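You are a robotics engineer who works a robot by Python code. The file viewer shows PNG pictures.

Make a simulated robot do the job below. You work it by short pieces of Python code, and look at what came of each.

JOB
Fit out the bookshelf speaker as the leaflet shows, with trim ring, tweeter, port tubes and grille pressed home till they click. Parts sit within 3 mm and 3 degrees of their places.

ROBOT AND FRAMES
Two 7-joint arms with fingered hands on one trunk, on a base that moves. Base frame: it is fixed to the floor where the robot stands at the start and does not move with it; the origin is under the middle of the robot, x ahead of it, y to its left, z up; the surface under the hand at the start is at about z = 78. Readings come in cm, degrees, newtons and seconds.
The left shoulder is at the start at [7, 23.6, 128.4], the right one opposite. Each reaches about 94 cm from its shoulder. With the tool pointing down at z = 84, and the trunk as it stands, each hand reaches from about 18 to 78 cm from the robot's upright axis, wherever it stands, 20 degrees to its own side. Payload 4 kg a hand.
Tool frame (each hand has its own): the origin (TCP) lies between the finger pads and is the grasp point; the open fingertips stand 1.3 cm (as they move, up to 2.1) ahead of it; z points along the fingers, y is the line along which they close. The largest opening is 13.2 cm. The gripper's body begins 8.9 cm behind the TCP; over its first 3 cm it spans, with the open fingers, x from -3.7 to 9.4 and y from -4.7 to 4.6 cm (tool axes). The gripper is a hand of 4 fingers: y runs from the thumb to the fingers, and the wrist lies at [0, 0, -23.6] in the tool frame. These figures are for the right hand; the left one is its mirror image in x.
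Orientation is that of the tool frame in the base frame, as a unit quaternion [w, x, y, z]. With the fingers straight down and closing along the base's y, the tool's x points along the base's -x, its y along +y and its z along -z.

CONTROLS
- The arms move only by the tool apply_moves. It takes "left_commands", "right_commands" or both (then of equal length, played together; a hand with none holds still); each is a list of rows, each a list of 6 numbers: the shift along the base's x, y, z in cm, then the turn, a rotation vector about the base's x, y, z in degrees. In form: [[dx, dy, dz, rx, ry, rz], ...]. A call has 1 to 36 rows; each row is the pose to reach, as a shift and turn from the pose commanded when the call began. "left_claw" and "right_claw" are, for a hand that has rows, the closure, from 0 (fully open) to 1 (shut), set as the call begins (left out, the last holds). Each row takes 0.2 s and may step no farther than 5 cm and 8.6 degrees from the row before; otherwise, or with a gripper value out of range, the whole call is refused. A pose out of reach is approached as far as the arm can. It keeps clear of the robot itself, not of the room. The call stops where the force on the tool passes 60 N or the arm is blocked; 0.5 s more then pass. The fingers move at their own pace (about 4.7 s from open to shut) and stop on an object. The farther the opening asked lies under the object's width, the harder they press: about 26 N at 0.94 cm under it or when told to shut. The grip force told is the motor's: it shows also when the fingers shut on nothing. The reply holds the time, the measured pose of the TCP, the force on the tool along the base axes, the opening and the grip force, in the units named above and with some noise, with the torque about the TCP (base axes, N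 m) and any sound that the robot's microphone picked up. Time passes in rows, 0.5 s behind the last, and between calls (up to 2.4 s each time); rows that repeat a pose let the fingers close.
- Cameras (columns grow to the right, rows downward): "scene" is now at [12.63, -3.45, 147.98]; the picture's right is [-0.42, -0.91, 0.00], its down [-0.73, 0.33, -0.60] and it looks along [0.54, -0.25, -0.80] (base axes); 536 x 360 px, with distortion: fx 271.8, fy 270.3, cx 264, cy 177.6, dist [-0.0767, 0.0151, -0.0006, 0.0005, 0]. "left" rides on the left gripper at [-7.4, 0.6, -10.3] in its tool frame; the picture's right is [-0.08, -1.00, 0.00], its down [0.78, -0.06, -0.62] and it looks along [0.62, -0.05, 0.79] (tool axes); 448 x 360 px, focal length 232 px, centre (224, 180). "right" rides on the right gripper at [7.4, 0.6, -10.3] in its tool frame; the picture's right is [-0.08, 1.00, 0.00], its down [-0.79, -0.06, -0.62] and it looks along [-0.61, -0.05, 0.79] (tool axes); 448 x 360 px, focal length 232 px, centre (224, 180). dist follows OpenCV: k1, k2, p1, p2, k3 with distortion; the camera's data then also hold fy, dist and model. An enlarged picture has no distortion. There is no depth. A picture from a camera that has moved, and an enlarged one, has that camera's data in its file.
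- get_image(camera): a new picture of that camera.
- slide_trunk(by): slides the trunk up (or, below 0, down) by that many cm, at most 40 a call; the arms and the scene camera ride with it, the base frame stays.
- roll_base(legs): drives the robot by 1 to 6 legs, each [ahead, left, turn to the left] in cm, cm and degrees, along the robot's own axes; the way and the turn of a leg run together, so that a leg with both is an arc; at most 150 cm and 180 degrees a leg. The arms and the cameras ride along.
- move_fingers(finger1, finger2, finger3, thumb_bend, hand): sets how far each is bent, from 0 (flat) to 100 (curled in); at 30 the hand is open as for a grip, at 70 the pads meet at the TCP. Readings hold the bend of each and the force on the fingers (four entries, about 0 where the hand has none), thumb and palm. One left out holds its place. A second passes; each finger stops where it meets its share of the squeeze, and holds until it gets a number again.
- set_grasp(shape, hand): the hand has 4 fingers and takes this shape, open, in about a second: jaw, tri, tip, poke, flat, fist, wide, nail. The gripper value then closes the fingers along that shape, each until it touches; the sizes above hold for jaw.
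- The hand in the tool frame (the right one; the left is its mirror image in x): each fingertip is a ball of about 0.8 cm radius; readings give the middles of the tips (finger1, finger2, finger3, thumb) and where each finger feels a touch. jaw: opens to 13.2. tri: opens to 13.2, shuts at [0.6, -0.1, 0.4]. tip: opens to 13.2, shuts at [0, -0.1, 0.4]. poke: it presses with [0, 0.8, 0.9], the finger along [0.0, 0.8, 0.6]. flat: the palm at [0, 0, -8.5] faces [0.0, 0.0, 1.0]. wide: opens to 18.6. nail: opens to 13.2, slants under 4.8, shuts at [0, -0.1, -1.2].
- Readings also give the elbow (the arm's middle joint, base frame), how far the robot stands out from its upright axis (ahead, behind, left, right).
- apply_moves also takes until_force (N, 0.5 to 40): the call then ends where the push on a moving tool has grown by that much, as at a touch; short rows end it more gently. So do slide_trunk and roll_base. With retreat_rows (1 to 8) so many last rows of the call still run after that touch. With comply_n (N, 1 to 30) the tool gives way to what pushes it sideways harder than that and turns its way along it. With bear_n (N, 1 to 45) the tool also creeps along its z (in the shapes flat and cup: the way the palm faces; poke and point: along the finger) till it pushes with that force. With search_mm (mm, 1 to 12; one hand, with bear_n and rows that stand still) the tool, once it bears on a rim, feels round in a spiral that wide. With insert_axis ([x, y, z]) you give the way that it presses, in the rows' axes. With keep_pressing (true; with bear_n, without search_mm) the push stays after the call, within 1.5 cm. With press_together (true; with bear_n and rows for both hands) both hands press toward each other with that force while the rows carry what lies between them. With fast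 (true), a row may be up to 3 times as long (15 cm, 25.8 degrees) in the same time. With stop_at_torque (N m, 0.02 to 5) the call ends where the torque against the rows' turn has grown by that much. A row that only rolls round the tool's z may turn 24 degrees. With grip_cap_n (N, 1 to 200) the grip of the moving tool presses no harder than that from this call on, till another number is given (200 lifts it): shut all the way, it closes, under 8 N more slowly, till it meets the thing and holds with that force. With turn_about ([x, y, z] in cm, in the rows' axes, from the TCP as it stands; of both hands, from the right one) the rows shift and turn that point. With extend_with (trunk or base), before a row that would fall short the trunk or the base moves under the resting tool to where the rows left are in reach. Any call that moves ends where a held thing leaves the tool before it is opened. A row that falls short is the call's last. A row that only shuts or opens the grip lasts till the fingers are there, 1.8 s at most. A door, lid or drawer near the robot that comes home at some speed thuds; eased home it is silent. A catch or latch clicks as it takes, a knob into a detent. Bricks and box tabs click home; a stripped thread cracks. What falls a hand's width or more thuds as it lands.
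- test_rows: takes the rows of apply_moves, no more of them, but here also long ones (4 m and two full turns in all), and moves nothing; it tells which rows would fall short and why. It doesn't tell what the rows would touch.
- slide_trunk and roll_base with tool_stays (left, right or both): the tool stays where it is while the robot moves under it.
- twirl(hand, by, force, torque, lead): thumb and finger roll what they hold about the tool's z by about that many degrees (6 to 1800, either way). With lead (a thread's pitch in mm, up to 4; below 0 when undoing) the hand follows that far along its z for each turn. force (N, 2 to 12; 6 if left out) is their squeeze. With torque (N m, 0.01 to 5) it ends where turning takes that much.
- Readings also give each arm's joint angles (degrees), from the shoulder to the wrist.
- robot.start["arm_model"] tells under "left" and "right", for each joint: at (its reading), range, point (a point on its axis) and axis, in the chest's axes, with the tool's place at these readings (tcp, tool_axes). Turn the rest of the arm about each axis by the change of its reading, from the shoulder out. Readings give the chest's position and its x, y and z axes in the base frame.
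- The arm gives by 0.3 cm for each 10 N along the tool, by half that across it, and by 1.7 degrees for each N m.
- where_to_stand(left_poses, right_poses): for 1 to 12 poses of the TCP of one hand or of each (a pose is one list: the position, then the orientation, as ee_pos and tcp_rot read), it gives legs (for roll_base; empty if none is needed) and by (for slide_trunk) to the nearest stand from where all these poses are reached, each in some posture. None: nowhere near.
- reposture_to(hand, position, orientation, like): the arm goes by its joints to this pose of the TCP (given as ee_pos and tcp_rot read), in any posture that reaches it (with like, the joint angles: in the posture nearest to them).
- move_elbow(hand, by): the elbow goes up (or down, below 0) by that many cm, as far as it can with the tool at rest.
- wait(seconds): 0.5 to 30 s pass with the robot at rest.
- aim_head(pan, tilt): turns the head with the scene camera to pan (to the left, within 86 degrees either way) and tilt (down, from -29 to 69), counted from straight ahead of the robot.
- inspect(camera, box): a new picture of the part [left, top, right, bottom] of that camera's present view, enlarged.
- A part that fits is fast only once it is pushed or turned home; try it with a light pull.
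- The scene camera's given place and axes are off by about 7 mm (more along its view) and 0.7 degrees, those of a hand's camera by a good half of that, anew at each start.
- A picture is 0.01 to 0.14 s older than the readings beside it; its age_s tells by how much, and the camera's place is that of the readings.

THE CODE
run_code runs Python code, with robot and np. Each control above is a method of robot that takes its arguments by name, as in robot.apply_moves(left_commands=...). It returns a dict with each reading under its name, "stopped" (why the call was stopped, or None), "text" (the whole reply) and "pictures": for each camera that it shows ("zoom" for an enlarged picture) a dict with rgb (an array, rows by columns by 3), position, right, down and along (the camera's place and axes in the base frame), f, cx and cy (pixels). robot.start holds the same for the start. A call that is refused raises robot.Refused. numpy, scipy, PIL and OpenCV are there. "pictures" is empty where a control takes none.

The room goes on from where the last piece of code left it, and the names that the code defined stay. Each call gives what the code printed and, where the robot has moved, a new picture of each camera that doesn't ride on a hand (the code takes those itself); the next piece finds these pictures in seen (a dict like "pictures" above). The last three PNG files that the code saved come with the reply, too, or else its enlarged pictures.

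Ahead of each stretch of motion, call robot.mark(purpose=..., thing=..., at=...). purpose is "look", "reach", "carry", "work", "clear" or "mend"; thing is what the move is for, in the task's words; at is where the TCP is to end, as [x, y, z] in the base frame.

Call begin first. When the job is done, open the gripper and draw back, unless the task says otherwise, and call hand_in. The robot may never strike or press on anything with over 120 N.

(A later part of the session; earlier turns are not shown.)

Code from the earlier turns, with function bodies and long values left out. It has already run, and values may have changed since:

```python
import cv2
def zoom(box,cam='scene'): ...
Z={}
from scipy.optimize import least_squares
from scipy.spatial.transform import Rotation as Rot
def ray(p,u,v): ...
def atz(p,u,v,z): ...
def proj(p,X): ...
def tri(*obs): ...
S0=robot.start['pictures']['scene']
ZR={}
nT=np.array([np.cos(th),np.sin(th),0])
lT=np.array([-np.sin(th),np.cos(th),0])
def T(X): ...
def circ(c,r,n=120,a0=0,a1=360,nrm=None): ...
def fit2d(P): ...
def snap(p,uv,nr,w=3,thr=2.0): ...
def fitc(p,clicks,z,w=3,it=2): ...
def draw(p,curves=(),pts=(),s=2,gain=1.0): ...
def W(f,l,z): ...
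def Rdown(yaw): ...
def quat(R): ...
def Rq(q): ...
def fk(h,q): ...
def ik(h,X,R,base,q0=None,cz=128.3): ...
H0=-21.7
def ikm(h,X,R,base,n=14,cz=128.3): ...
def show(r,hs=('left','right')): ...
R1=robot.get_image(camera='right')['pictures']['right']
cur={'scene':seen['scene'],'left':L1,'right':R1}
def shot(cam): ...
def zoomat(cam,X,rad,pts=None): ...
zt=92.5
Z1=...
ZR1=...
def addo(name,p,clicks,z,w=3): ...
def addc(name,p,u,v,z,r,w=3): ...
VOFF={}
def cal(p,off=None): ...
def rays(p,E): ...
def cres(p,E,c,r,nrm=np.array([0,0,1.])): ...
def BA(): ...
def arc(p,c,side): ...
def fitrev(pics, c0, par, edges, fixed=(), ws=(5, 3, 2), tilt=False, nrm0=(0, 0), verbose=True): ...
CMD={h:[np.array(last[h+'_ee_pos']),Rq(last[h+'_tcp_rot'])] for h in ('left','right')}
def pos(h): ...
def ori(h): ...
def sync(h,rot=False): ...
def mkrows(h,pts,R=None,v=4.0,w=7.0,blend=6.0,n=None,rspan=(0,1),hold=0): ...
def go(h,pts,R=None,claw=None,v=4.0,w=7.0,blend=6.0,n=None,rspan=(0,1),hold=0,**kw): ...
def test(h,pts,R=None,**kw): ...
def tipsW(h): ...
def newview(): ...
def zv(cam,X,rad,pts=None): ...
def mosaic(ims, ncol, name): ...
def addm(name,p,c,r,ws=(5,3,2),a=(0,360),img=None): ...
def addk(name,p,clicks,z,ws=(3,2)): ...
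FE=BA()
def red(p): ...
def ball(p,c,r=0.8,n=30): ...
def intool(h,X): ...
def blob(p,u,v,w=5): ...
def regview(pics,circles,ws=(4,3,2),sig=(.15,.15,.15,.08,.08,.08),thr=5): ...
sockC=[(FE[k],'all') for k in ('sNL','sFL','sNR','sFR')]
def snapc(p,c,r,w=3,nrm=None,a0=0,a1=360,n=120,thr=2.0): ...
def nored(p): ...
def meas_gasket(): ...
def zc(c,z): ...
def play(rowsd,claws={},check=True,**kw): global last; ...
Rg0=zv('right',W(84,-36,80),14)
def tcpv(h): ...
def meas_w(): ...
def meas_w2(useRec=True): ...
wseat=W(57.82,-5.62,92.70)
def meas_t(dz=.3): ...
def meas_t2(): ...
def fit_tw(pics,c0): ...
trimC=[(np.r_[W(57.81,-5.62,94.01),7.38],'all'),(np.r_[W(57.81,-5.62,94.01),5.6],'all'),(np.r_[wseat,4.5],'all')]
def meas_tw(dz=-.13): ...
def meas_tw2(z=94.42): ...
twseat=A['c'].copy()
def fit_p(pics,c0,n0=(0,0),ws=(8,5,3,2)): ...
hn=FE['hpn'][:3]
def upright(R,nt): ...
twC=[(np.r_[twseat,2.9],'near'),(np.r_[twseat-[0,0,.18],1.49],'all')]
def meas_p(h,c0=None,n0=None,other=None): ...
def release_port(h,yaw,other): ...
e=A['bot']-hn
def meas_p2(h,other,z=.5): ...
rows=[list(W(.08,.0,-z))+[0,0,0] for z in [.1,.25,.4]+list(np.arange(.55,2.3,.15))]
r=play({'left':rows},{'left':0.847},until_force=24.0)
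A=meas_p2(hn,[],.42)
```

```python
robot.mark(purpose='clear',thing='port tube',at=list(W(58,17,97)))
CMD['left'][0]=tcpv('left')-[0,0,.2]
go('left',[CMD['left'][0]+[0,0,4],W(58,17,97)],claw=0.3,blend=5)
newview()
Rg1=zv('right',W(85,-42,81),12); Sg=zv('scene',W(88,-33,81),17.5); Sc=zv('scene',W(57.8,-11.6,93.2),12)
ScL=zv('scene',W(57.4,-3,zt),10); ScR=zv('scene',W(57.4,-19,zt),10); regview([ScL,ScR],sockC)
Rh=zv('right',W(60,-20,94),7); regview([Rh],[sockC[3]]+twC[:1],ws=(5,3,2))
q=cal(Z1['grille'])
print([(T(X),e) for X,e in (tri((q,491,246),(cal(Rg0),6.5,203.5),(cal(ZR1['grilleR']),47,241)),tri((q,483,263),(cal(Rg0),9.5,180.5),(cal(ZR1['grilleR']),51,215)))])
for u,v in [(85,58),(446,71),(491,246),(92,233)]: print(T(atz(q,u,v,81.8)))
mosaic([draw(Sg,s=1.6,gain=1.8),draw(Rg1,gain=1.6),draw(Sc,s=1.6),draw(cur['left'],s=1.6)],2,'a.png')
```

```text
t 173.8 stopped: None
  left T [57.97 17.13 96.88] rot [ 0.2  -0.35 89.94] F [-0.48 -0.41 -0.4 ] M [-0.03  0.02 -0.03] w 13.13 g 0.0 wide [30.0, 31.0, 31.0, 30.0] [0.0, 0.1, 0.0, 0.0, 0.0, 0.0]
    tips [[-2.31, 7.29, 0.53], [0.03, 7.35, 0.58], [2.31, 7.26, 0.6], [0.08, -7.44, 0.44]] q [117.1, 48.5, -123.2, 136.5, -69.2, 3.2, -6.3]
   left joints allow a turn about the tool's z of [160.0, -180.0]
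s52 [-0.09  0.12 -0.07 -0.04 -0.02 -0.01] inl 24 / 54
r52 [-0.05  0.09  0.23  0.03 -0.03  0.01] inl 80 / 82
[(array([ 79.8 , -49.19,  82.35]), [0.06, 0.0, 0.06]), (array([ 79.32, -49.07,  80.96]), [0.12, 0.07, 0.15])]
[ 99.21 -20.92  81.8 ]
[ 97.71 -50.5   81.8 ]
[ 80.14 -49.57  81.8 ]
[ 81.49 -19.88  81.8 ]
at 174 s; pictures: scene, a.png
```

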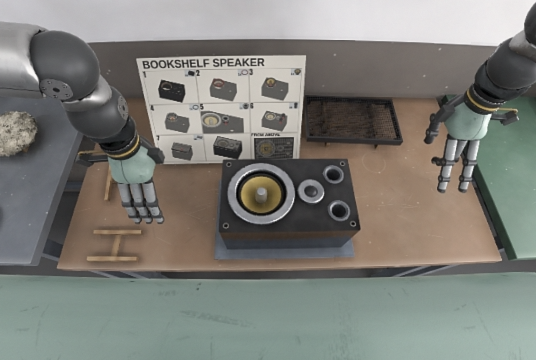

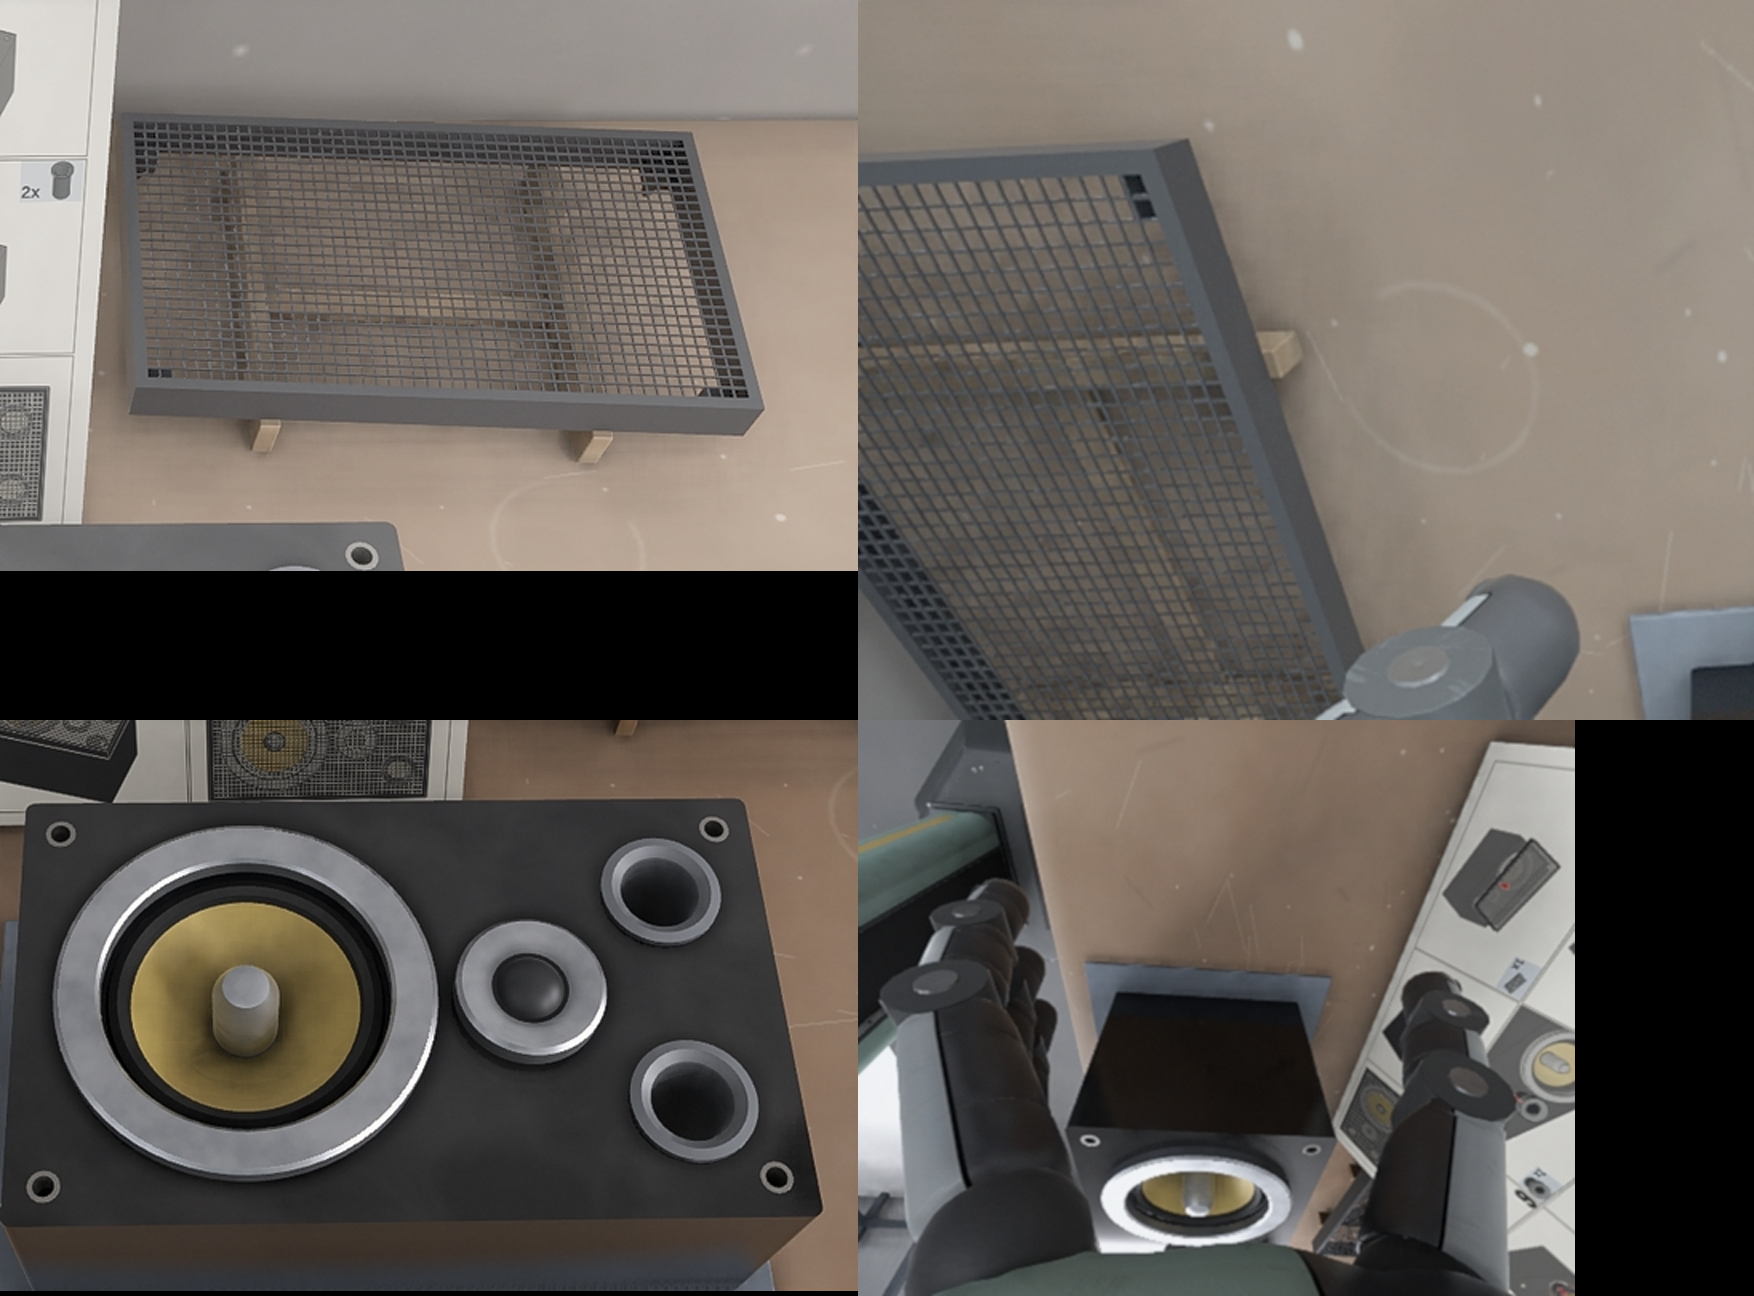

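```python
VOFF.pop(ScL['view']); regview([ScL,ScR],sockC+[(np.r_[wseat,4.5],'all')],ws=(12,8,5,3,2))
def gedges(P):
    a,b,h=P['a'],P['b'],P['h']; E={}
    for nm,z in (('t',0),('b',-h)):
        E['N'+nm]=([-b,-a,z],[-b,a,z]); E['F'+nm]=([b,-a,z],[b,a,z]); E['L'+nm]=([-b,a,z],[b,a,z]); E['R'+nm]=([-b,-a,z],[b,-a,z])
    return E
RT=np.array([nT,lT,[0,0,1]]).T
def gpose(x): return x[:3],RT@Rot.from_rotvec(x[3:6],degrees=True).as_matrix()
def fit_g(items,x0,P,free=(),ws=(8,5,3,2),flat=False,thr=3,s=1.5):
    items=[(cal(p),es) for p,es in items]; P=dict(P); x=np.r_[x0,[P[k] for k in free]]
    def lines(x):
        Q=dict(P); Q.update(zip(free,x[6:])); c,R=gpose(x); return {k:(c+R@np.array(v[0]),c+R@np.array(v[1])) for k,v in gedges(Q).items()},Q
    for w in ws:
        Ls,_=lines(x); ob=[]
        for p,es in items:
            for e in es:
                A_,B_=Ls[e]; X=A_+np.outer(np.linspace(.03,.97,70),B_-A_); X=X[(X-p['position'])@p['along']>2]
                if len(X)<3: continue
                uv=proj(p,X); tg=uv[-1]-uv[0]; tg/=np.linalg.norm(tg); E=snap(p,uv,np.tile([-tg[1],tg[0]],(len(uv),1)),w,thr)
                if len(E)>3: ob.append((p,rays(p,E),e))
        xp=x.copy()
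        def f(x):
            Ls,_=lines(x); out=[]
            for p,D,e in ob:
                A_,B_=Ls[e]; N=np.cross(D,B_-A_); out.append((N@(A_-p['position']))/np.linalg.norm(N,axis=1))
            return np.concatenate(out+[x[3:5]*(100 if flat else 0),0.003*(x-xp)])
        r=least_squares(f,x,loss='cauchy',f_scale=0.01*w); x=r.x
    Ls,Q=lines(x); print('T',T(x[:3]),'rot',x[3:6],{k:round(float(v),2) for k,v in Q.items()},'inl',int((abs(r.fun)<.03).sum()),'/',len(r.fun))
    ims=[]
    for p,es in items:
        cs=[Ls[e][0]+np.outer(np.linspace(0,1,40),Ls[e][1]-Ls[e][0]) for e in es]; ims.append(draw(p,[X[(X-p['position'])@p['along']>2] for X in cs],s=s,gain=1.7))
    return dict(x=x[:6],P=Q,ims=ims)
GG=fit_g([(Z1['grille'],['Nt','Nb','Ft','Lt','Rt']),(Rg0,['Nt','Nb','Rt']),(ZR1['grille'],['Nt','Nb','Rt','Ft']),(ZR['grille'],['Nt','Nb','Rt','Lt','Ft']),(Rg1,['Nt','Nb','Rt']),(Z['grilleR'],['Nt','Nb','Rt','Ft'])],np.r_[W(89.1,-34.8,82.35),0,0,-2.7],dict(a=14.75,b=8.75,h=2.3),free=('a','b','h'),flat=True)
mosaic([GG['ims'][i] for i in (0,1,3,4)],2,'a.png')
# wall
for p in (Sg,): print('table back edge',T(atz(cal(p),500,75,77.9)))
R1.update(cam='right',view='r1')
def lineyz(p,u,v):
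    o,d=ray(cal(p),u,v); return T(o)[[0,2]],T(d)[[0,2]]
def vscan(p,u,v0,v1):
    col=p['rgb'][v0:v1,u-2:u+3].astype(float).mean((1,2)); g=np.abs(np.diff(col)); i=g.argmax(); w=g[i-1:i+2]; return v0+i+.5+(w[2]-w[0])/w.sum()
a=lineyz(cur['scene'],370,vscan(cur['scene'],370,30,55)); b=lineyz(R1,240,vscan(R1,240,280,315)); c_=lineyz(S0,320,vscan(S0,320,40,62))
for u,v in ((a,b),(c_,b)):
    t=np.linalg.solve(np.array([u[1],-v[1]]).T,v[0]-u[0]); print('wall band',u[0]+t[0]*u[1])
print('leaflet right',T(atz(cal(cur['scene']),305.5,56,103.5)),T(atz(cal(Sg),52,320,79)))
```

```text
s52 [ 0.03  0.   -0.03  0.02 -0.01  0.01] inl 217 / 218
T [ 89.25 -34.91  82.36] rot [-0.   -0.   -2.72] {'a': 14.73, 'b': 8.78, 'h': 2.18} inl 1163 / 1480
table back edge [102.57 -59.42  77.9 ]
wall band [103.16  99.89]
wall band [102.74 100.08]
leaflet right [ 90.85 -17.18 103.5 ] [ 76.42 -17.41  79.  ]
at 174 s; pictures: a.png
```

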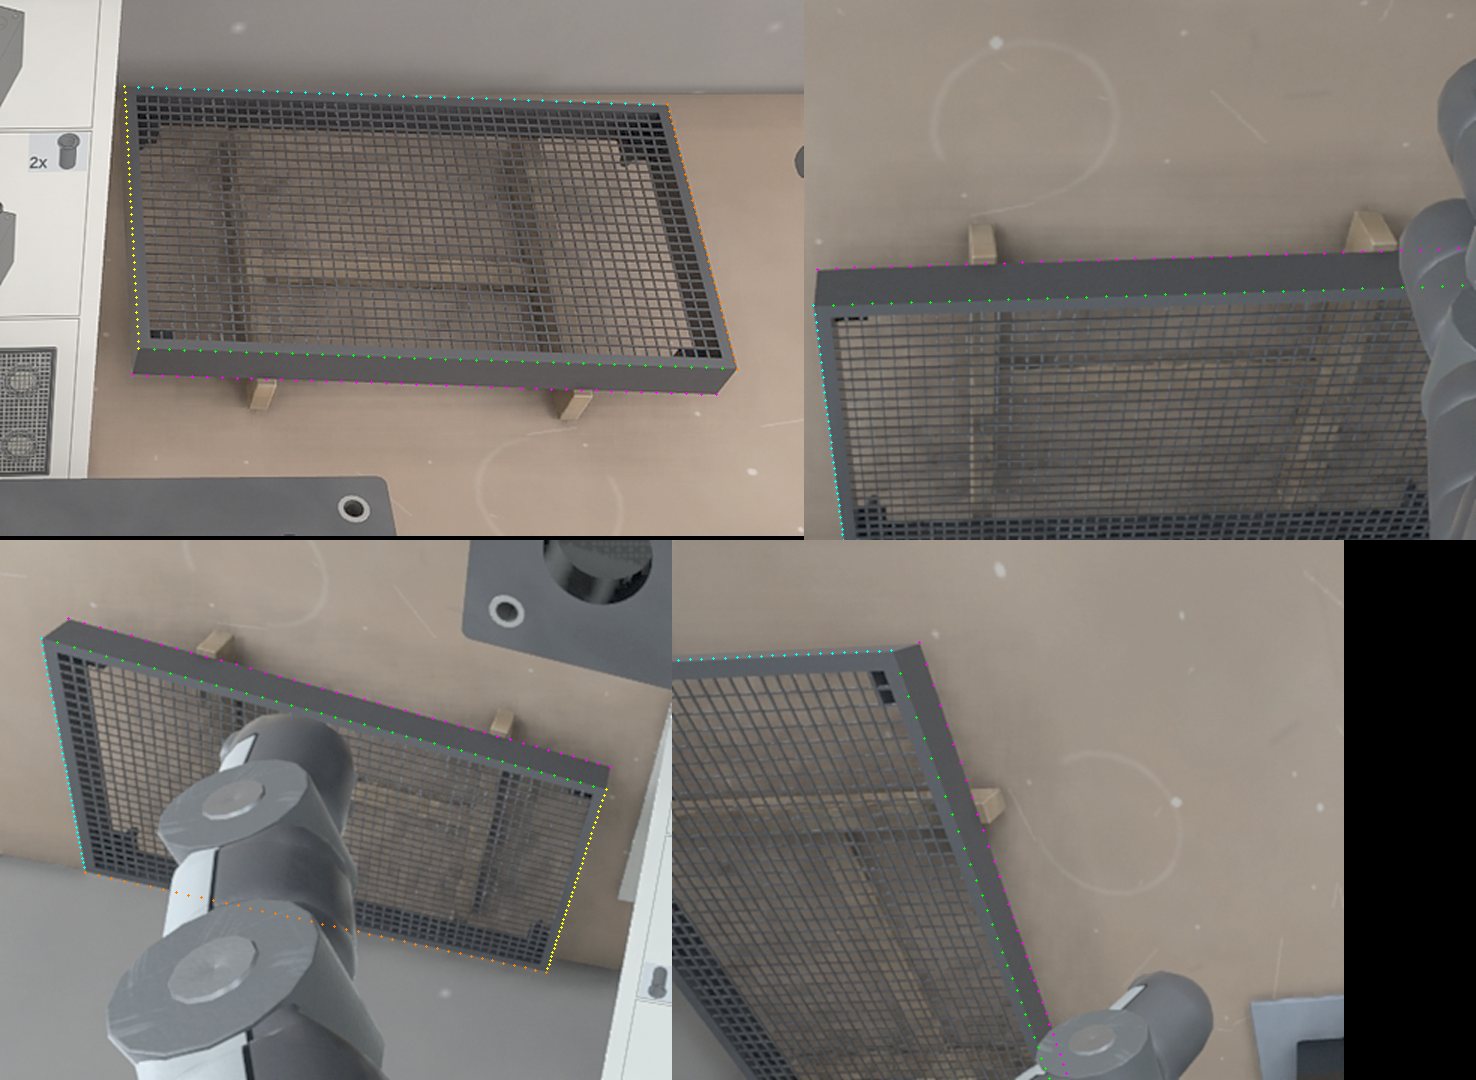

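```python
gx=GG['x']; gP=GG['P']; gcen=gx[:3]; Rg=Rdown(H0+90+gx[5])
CMD['right'][0]=(tcpv('right')+pos('right')+CMD['right'][0])/3
t=robot.test_rows(right_commands=mkrows('right',[zc(gcen,95),zc(gcen,81.2)],Rg))['text']; print(t)
if t.startswith('every row'):
    robot.mark(purpose='reach',thing='grille',at=list(zc(gcen,81.3)))
    last=robot.set_grasp(shape='wide',hand='right')
    go('right',[zc(gcen,95)-nT,zc(gcen,84.5)],Rg,claw=0.0,blend=9)
    newview(); tp=tipsW('right'); print([T(t) for t in tp])
    A=fit_g([(cur['right'],['Nt','Ft','Lt'])],gx,gP,flat=True,s=2)
    Sg2=zv('scene',gcen,17.5)
    mosaic([A['ims'][0],draw(cal(Sg2),[ball(Sg2,t) for t in tp],s=1.6,gain=1.5)],2,'a.png')
```

```text
every row is in reach
right fingertips at the last pose, as now bent (base frame): [[59.5, -63.1, 82.5], [67.7, -64.3, 80.7], [61.4, -59.0, 82.5], [72.5, -66.5, 81.0]]
t 178.2 stopped: None
  right T [ 89.3  -34.98  84.67] rot [ 0.07 -0.37 87.36] F [ 0.5  -0.99 -0.7 ] M [0.02 0.01 0.03] w 18.59 g 0.1 wide [2.0, 2.0, 2.0, 0.0] [0.0, 0.0, 0.0, 0.0, 0.0, 0.0]
    tips [[2.29, 10.18, -1.23], [0.08, 10.18, -1.33], [-2.31, 10.24, -1.3], [-0.03, -10.15, -1.56]] q [87.2, 16.6, -124.5, 36.9, -64.0, 25.6, -60.5]
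   right joints allow a turn about the tool's z of [250.0, -130.0]
[array([ 79.02, -36.8 ,  85.86]), array([ 79.12, -34.6 ,  85.97]), array([ 79.17, -32.21,  85.95]), array([ 99.44, -35.42,  86.26])]
T [ 89.25 -34.88  82.33] rot [ 0.    0.   -2.56] {'a': 14.73, 'b': 8.78, 'h': 2.18} inl 170 / 182
at 178 s; pictures: scene, a.png
```

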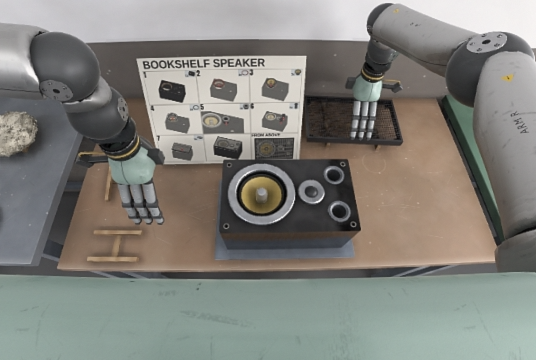

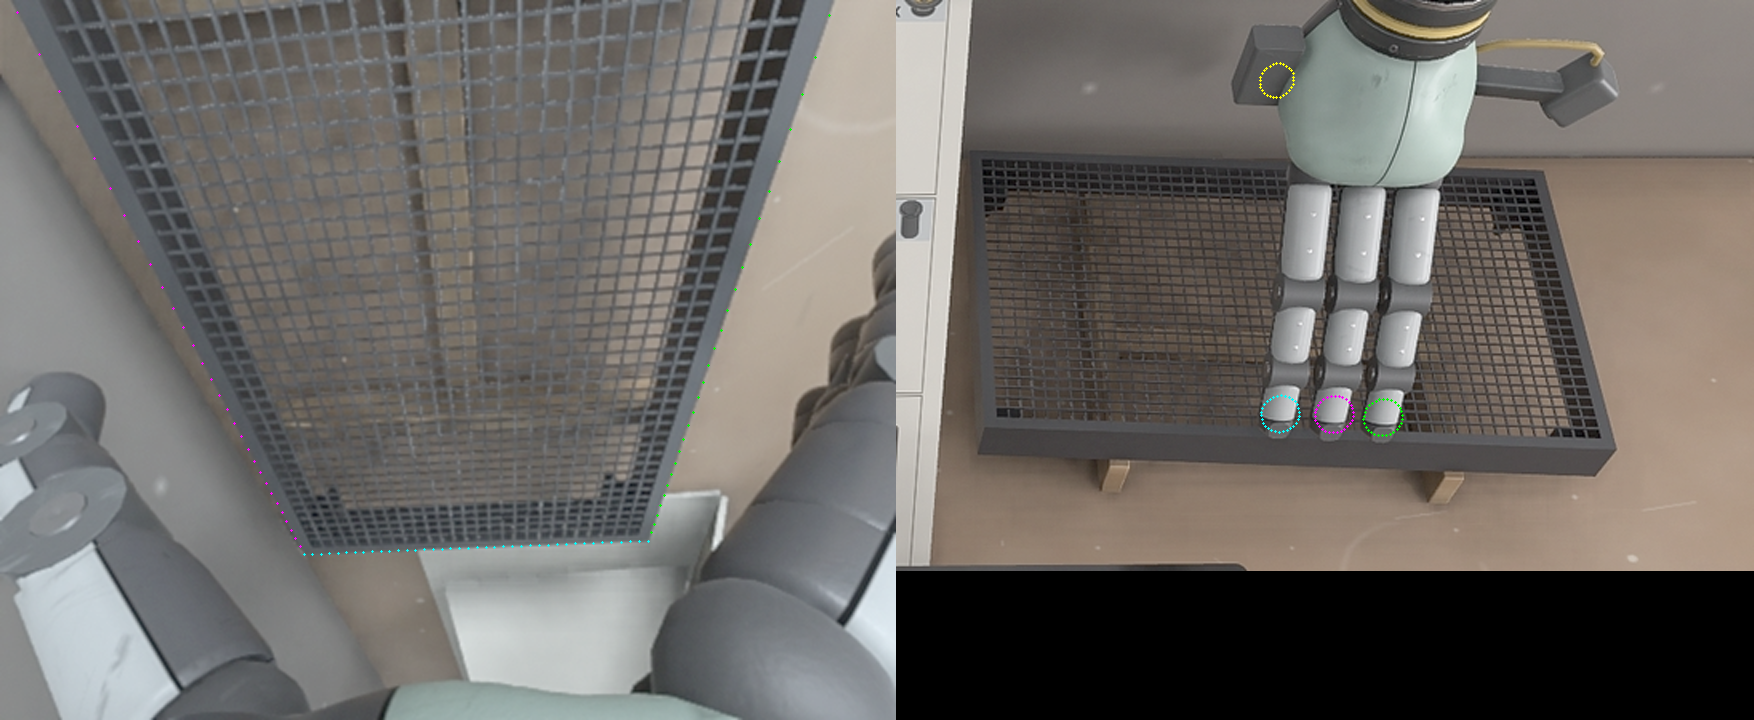

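```python
print(T(tcpv('right')))
CMD['right'][0]=tcpv('right')
go('right',[A['x'][:3]+[0,0,-1.22]],v=1.5)
r=play({'right':[[0]*6]*2},{'right':1.0},grip_cap_n=16)
newview(); tp=tipsW('right'); print([T(t) for t in tp])
Sg2=zv('scene',gcen,17.5)
A=fit_g([(cur['right'],['Nt','Ft','Lt']),(Sg2,['Nt','Nb','Lt','Rt','Ft'])],gx,gP,s=1.8); print('in tool',ori('right').T@(A['x'][:3]-tcpv('right')))
mosaic(A['ims'],2,'a.png')
mosaic([draw(zv('right',tp[3],2.5),gain=1.5),draw(zv('scene',tp[1],4),s=1.6,gain=1.5)],2,'b.png')
```

```text
[ 89.21 -34.86  84.71]
t 179.5 stopped: None
  right T [ 89.16 -34.9   80.9 ] rot [ 0.07 -0.37 87.36] F [ 0.06  0.13 -0.1 ] M [-0.01  0.04  0.03] w 18.59 g 0.0 wide [2.0, 2.0, 2.0, 0.0] [0.0, 0.0, 0.0, 0.1, 0.0, 0.1]
    tips [[2.29, 10.18, -1.23], [0.08, 10.18, -1.33], [-2.31, 10.24, -1.3], [-0.03, -10.15, -1.56]] q [82.2, 12.8, -127.7, 29.1, -60.5, 29.2, -61.0]
   right joints allow a turn about the tool's z of [240.0, -130.0]
t 180.7 stopped: None
  right T [ 89.24 -34.88  81.03] rot [ 0.07 -0.37 87.36] F [-1.08  0.54  2.6 ] M [-0.02  0.05  0.  ] w 17.72 g 15.8 wide [9.0, 9.0, 9.0, 0.0] [4.2, 4.0, 3.9, 0.0, 12.2, 0.1]
    tips [[2.27, 9.55, -0.95], [0.09, 9.59, -0.92], [-2.24, 9.62, -0.9], [0.02, -9.62, -1.08]] q [82.3, 12.8, -127.9, 28.9, -60.5, 29.4, -61.1]
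   left_mean force [-0.14, 0.01, 0.01]
   right_mean force [-0.24, 0.27, 0.69]
   right_touch [[2.32, 8.68, -1.38], [0.02, 8.7, -1.4], [-2.25, 8.74, -1.44], [0.03, -8.87, -1.3]]
   right joints allow a turn about the tool's z of [240.0, -130.0]
[array([ 79.59, -36.71,  81.94]), array([ 79.65, -34.53,  81.92]), array([ 79.73, -32.2 ,  81.91]), array([ 98.84, -35.34,  82.14])]
T [ 89.25 -34.93  82.3 ] rot [-0.15  0.32 -2.85] {'a': 14.73, 'b': 8.78, 'h': 2.18} inl 314 / 420
in tool [ 0.06  0.04 -1.29]
at 181 s; pictures: scene, a.png, b.png
```

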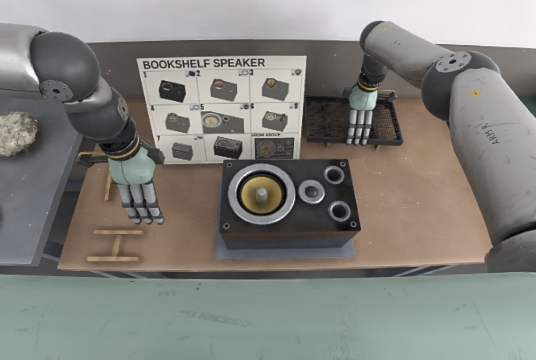

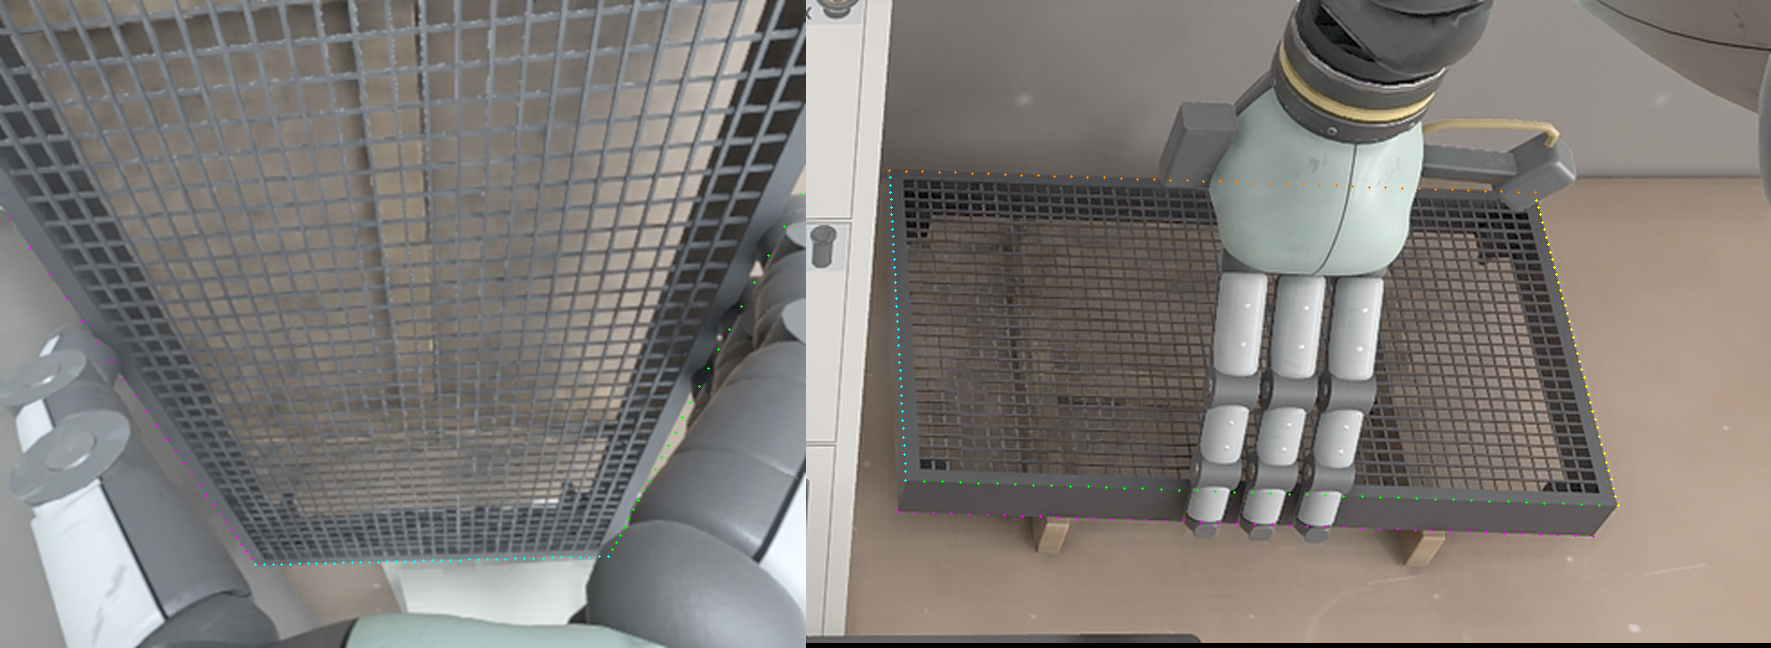

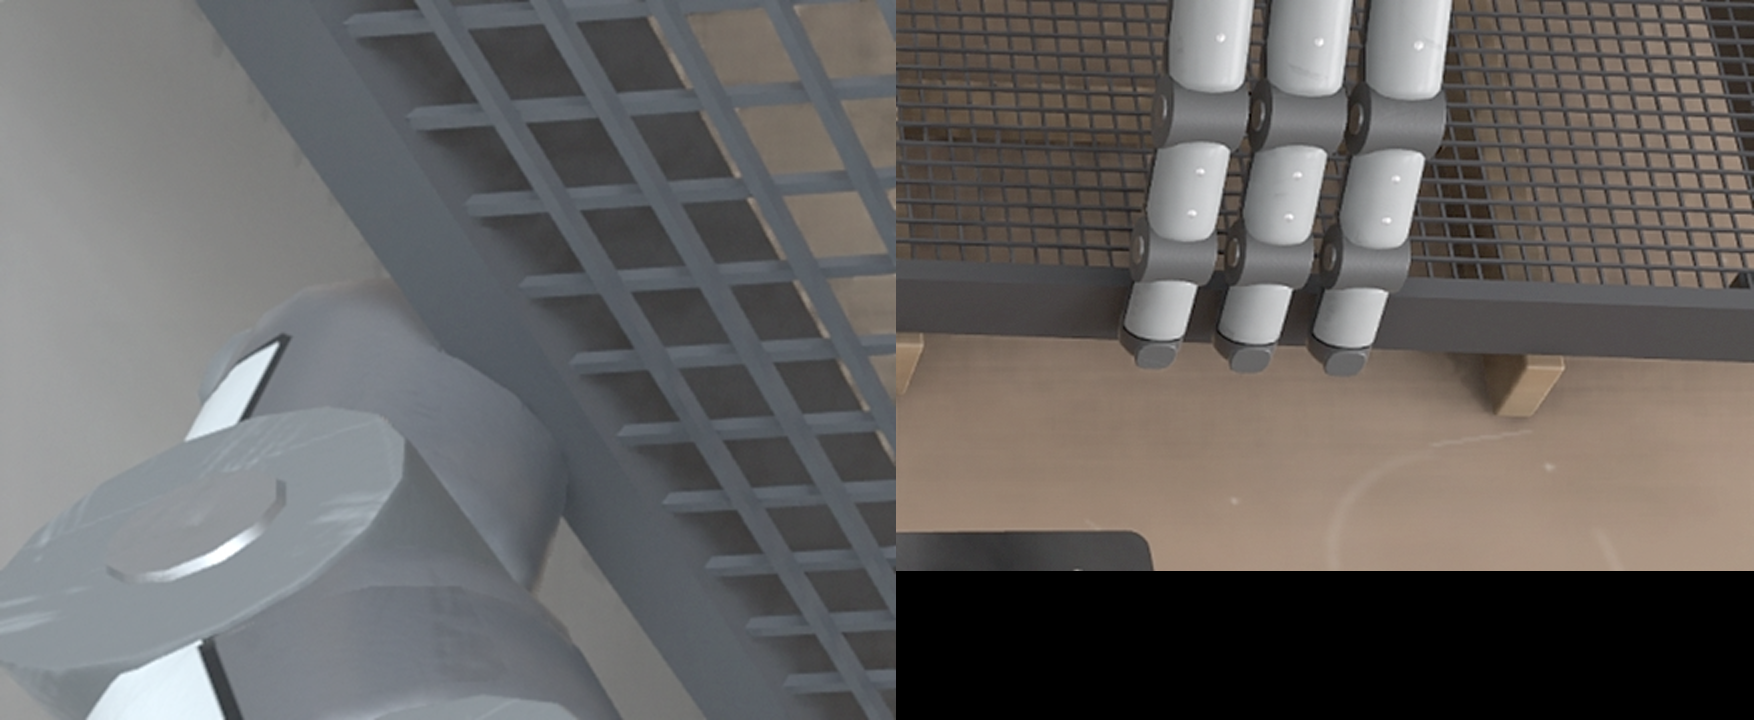

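```python
cc=np.mean([FE[k][:3] for k in ('sFL','sFR','sNL','sNR')],0); cc[2]=93.22
dv=T(FE['sFL'][:3]+FE['sNL'][:3]-FE['sFR'][:3]-FE['sNR'][:3]); cyaw=np.degrees(np.arctan2(-dv[0],dv[1])); print(T(cc),cyaw)
def g_in_hand():
    c0=tcpv('right')+ori('right')@gt; R=ori('right')@gR
    A=fit_g([(cur['right'],['Nt','Ft','Lt'])],np.r_[c0,Rot.from_matrix(RT.T@R).as_rotvec(degrees=True)],gP,s=1.8,ws=(5,3,2))
    c,R=gpose(A['x']); print('in tool',ori('right').T@(c-tcpv('right')),Rot.from_matrix(ori('right').T@R@gR.T).as_rotvec(degrees=True)); return A
c,R=gpose(A['x']); gt=ori('right').T@(c-tcpv('right')); gR=ori('right').T@R
g_in_hand(); im0=cur['right']['rgb'].copy()
robot.mark(purpose='carry',thing='grille',at=list(zc(cc,94.2)))
r=go('right',[CMD['right'][0]+[0,0,1.1]],v=.5,hold=3)
newview(); A=g_in_hand()
mosaic([A['ims'][0],cv2.resize(np.dstack([im0[:,:,1],cur['right']['rgb'][:,:,1],cur['right']['rgb'][:,:,1]]),None,fx=1.8,fy=1.8)],2,'a.png')
```

```text
[ 57.79 -11.61  93.22] 0.1482014002702218
T [ 89.26 -34.75  82.35] rot [-0.43  0.7  -3.09] {'a': 14.73, 'b': 8.78, 'h': 2.18} inl 73 / 137
in tool [-0.12  0.04 -1.34] [-0.38  0.29  0.24]
t 182.4 stopped: None
  right T [ 89.34 -34.87  81.97] rot [ 0.05 -0.25 87.05] F [-0.09  0.5  -2.3 ] M [0.01 0.01 0.  ] w 17.71 g 15.8 wide [9.0, 9.0, 9.0, 0.0] [4.2, 4.1, 3.9, 0.0, 12.6, 0.1]
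    tips [[2.29, 9.61, -0.76], [0.02, 9.62, -0.81], [-2.21, 9.67, -0.84], [0.07, -9.66, -1.21]] q [83.6, 13.7, -126.8, 30.9, -61.9, 28.2, -60.7]
   left_mean force [0.21, -0.24, -0.18]
   right_mean force [0.07, 0.31, -1.82]
   right_touch [[2.37, 8.73, -1.31], [-0.01, 8.67, -1.34], [-2.31, 8.71, -1.34], [-0.01, -8.94, -1.33]]
   right joints allow a turn about the tool's z of [240.0, -130.0]
T [ 89.13 -34.96  83.14] rot [-0.34  0.03 -3.41] {'a': 14.73, 'b': 8.78, 'h': 2.18} inl 117 / 136
in tool [ 0.11  0.16 -1.28] [0.36 0.08 0.24]
at 182 s; pictures: scene, a.png
```

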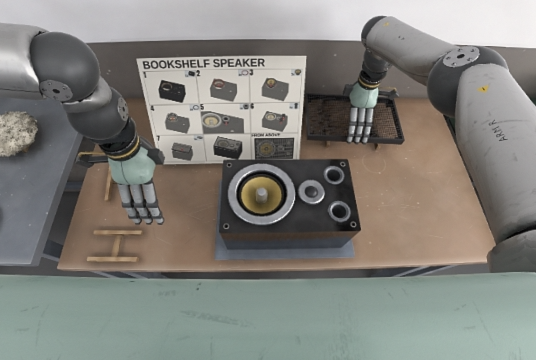

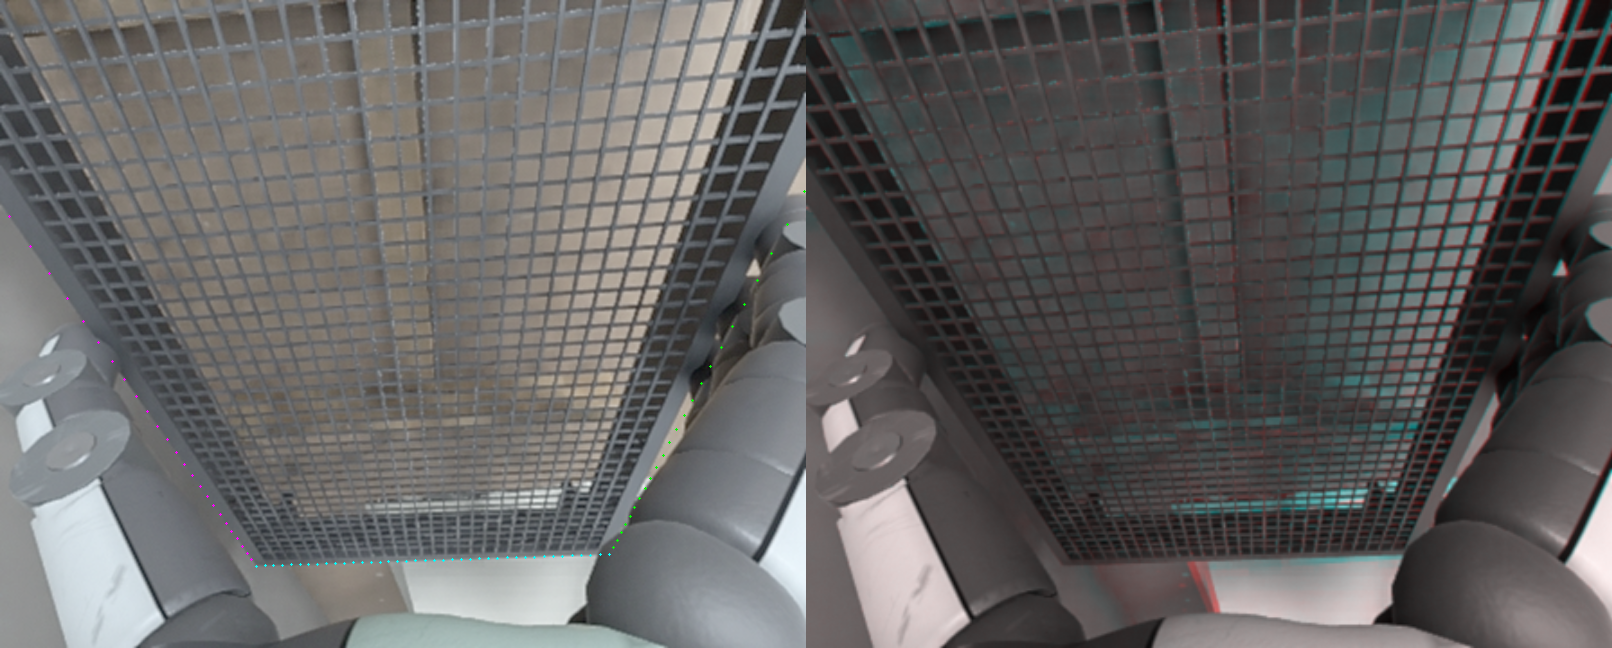

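```python
def shift(a,b):
    out=[]
    for (u,v) in ((385,70),(75,70),(330,200),(150,200)):
        def hp(i): g=i[:,:,2].astype(np.float32)-.8*i[:,:,0]; return g-cv2.GaussianBlur(g,(0,0),3)
        A_=hp(a)[v-35:v+35,u-35:u+35]; B_=hp(b)[v-39:v+39,u-39:u+39]; m=cv2.resize(cv2.matchTemplate(B_.astype(np.float32),A_.astype(np.float32),cv2.TM_CCOEFF_NORMED),None,fx=9,fy=9,interpolation=cv2.INTER_CUBIC)
        j,i=np.unravel_index(m.argmax(),m.shape); out.append(((i-40)/9,(j-40)/9,m.max()))
    return np.array(out)
im1=cur['right']['rgb'].copy(); print(shift(im0,im1))
r=go('right',[CMD['right'][0]+W(-.4,-.3,3.0)],v=1.2)
newview(); s=shift(im1,cur['right']['rgb']); print(s)
assert not r['stopped'] and np.abs(s[:,:2]).max()<0.8
Rp=Rdown(H0+90+cyaw+0.2); tgt=zc(cc,96.6)+W(.1,0,0)
r=go('right',[W(87,-36,98.8),W(71,-35,98.8),zc(tgt,98.5),tgt],Rp,v=2.3,blend=8,rspan=(.2,.9))
newview(); print(shift(im1,cur['right']['rgb']))
mosaic([draw(cur['right']),draw(zv('left',W(57.8,0,95),11),gain=1.5)],2,'a.png')
```

```text
[[-1.67 -0.56  0.96]
 [ 0.22 -0.44  0.97]
 [-0.67 -0.56  0.92]
 [-0.33 -0.44  0.99]]
t 183.9 stopped: None
  right T [ 88.77 -35.23  84.98] rot [-0.05 -0.4  86.95] F [ 0.37  0.15 -2.2 ] M [-0.01  0.02  0.  ] w 17.71 g 16.5 wide [9.0, 9.0, 9.0, 0.0] [4.2, 4.1, 3.9, 0.0, 12.6, 0.0]
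    tips [[2.29, 9.61, -0.76], [0.02, 9.62, -0.81], [-2.21, 9.67, -0.84], [0.07, -9.66, -1.21]] q [88.0, 18.4, -123.1, 39.9, -64.9, 23.8, -59.8]
   right_touch [[2.27, 8.7, -1.29], [-0.02, 8.7, -1.33], [-2.24, 8.68, -1.3], [-0.06, -8.92, -1.27]]
   right joints allow a turn about the tool's z of [270.0, -130.0]
[[ 0.    0.    0.97]
 [-0.11 -0.11  0.98]
 [ 0.    0.11  0.86]
 [ 0.    0.11  0.94]]
t 190.1 stopped: None
  right T [ 58.04 -11.52  96.42] rot [ 0.22 -0.48 90.35] F [ 0.04 -0.09 -1.7 ] M [0.01 0.02 0.03] w 17.57 g 16.3 wide [10.0, 9.0, 10.0, 0.0] [4.4, 3.3, 4.2, 0.0, 12.2, 0.0]
    tips [[2.24, 9.53, -0.83], [0.02, 9.62, -0.81], [-2.27, 9.55, -0.83], [0.07, -9.66, -1.21]] q [107.2, 21.0, -109.6, 127.2, -69.6, 4.5, 13.5]
   right_touch [[2.3, 8.72, -1.3], [0.06, 8.75, -1.3], [-2.29, 8.74, -1.23], [-0.02, -8.87, -1.22]]
   right joints allow a turn about the tool's z of [160.0, -190.0]
[[-0.67 -0.22  0.79]
 [-1.33  0.22  0.65]
 [ 1.56 -4.33  0.18]
 [-1.44  2.56  0.16]]
at 190 s; pictures: scene, a.png
```

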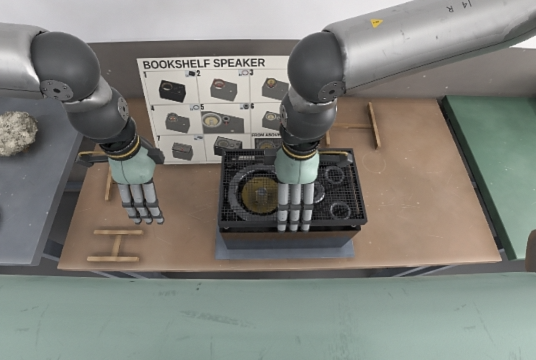

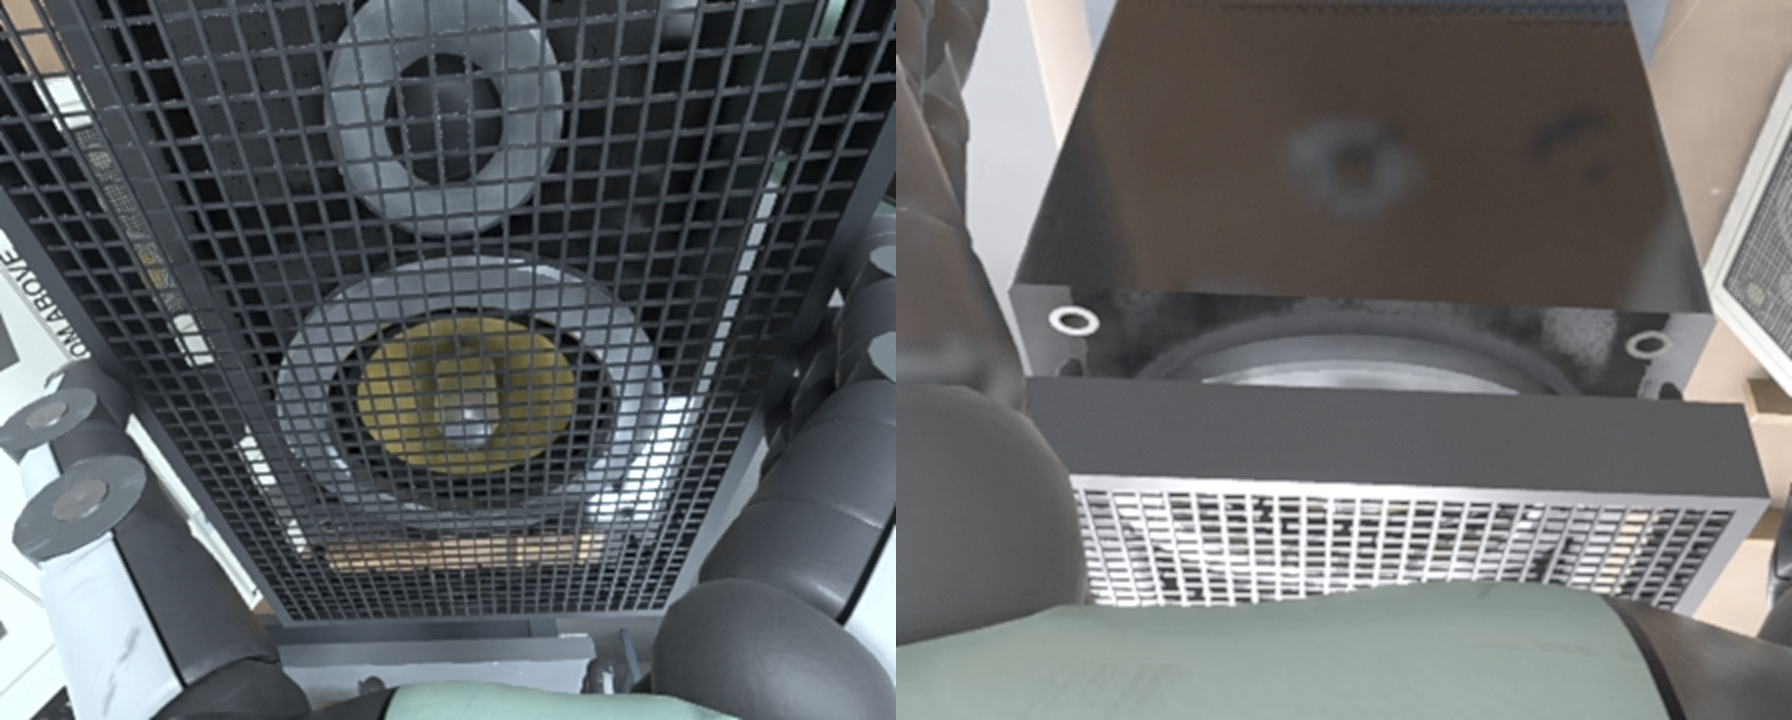

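```python
def gviews():
    V={}
    V['SL']=zv('scene',W(57,-3,95),11); V['SR']=zv('scene',W(57,-20,95),11)
    V['NL']=zv('scene',W(50,1,94),3); V['NR']=zv('scene',W(50,-24.5,94),3)
    V['L']=zv('left',W(57.8,0,95),11); V['Ln']=zv('left',W(50.8,1.84,94.2),2.5); V['Lf']=zv('left',W(65.2,1.89,94.2),2.5)
    return V
V=gviews()
regview([V['Ln'],V['Lf']],sockC[:2],ws=(16,10,6,3,2),thr=10); regview([V['NL'],V['NR']],[sockC[0],sockC[2]],ws=(8,5,3,2),thr=10)
c0=tcpv('right')+ori('right')@gt; x0=np.r_[c0,Rot.from_matrix(RT.T@ori('right')@gR).as_rotvec(degrees=True)]
A=fit_g([(V['SL'],['Nt','Nb','Lt','Ft']),(V['SR'],['Nt','Nb','Rt','Ft']),(V['L'],['Lt','Lb'])],x0,gP,ws=(8,5,3,2),s=1.1)
mosaic(A['ims'],3,'a.png')
def pegs(x,L=1.1):
    c,R=gpose(x); return [c+R@np.array([sf*7.475,sl*13.47,-gP['h']-L]) for sf,sl in ((-1,1),(1,1),(-1,-1),(1,-1))]
mosaic([draw(cal(V[k]),[circ(c[:3],c[3],24) for c,_ in sockC]+[circ(p,.28,12) for p in pegs(A['x'])],s=1.5,gain=1.8) for k in ('NL','NR','Ln','Lf')],2,'b.png')
```

```text
l57 [ 0.18 -0.04 -0.05  0.    0.02 -0.  ] inl 21 / 24
s57 [ 0.01 -0.02 -0.03  0.    0.   -0.02] inl 17 / 17
T [ 58.08 -11.65  97.68] rot [-0.23  0.08  0.21] {'a': 14.73, 'b': 8.78, 'h': 2.18} inl 442 / 500
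at 190 s; pictures: a.png, b.png
```

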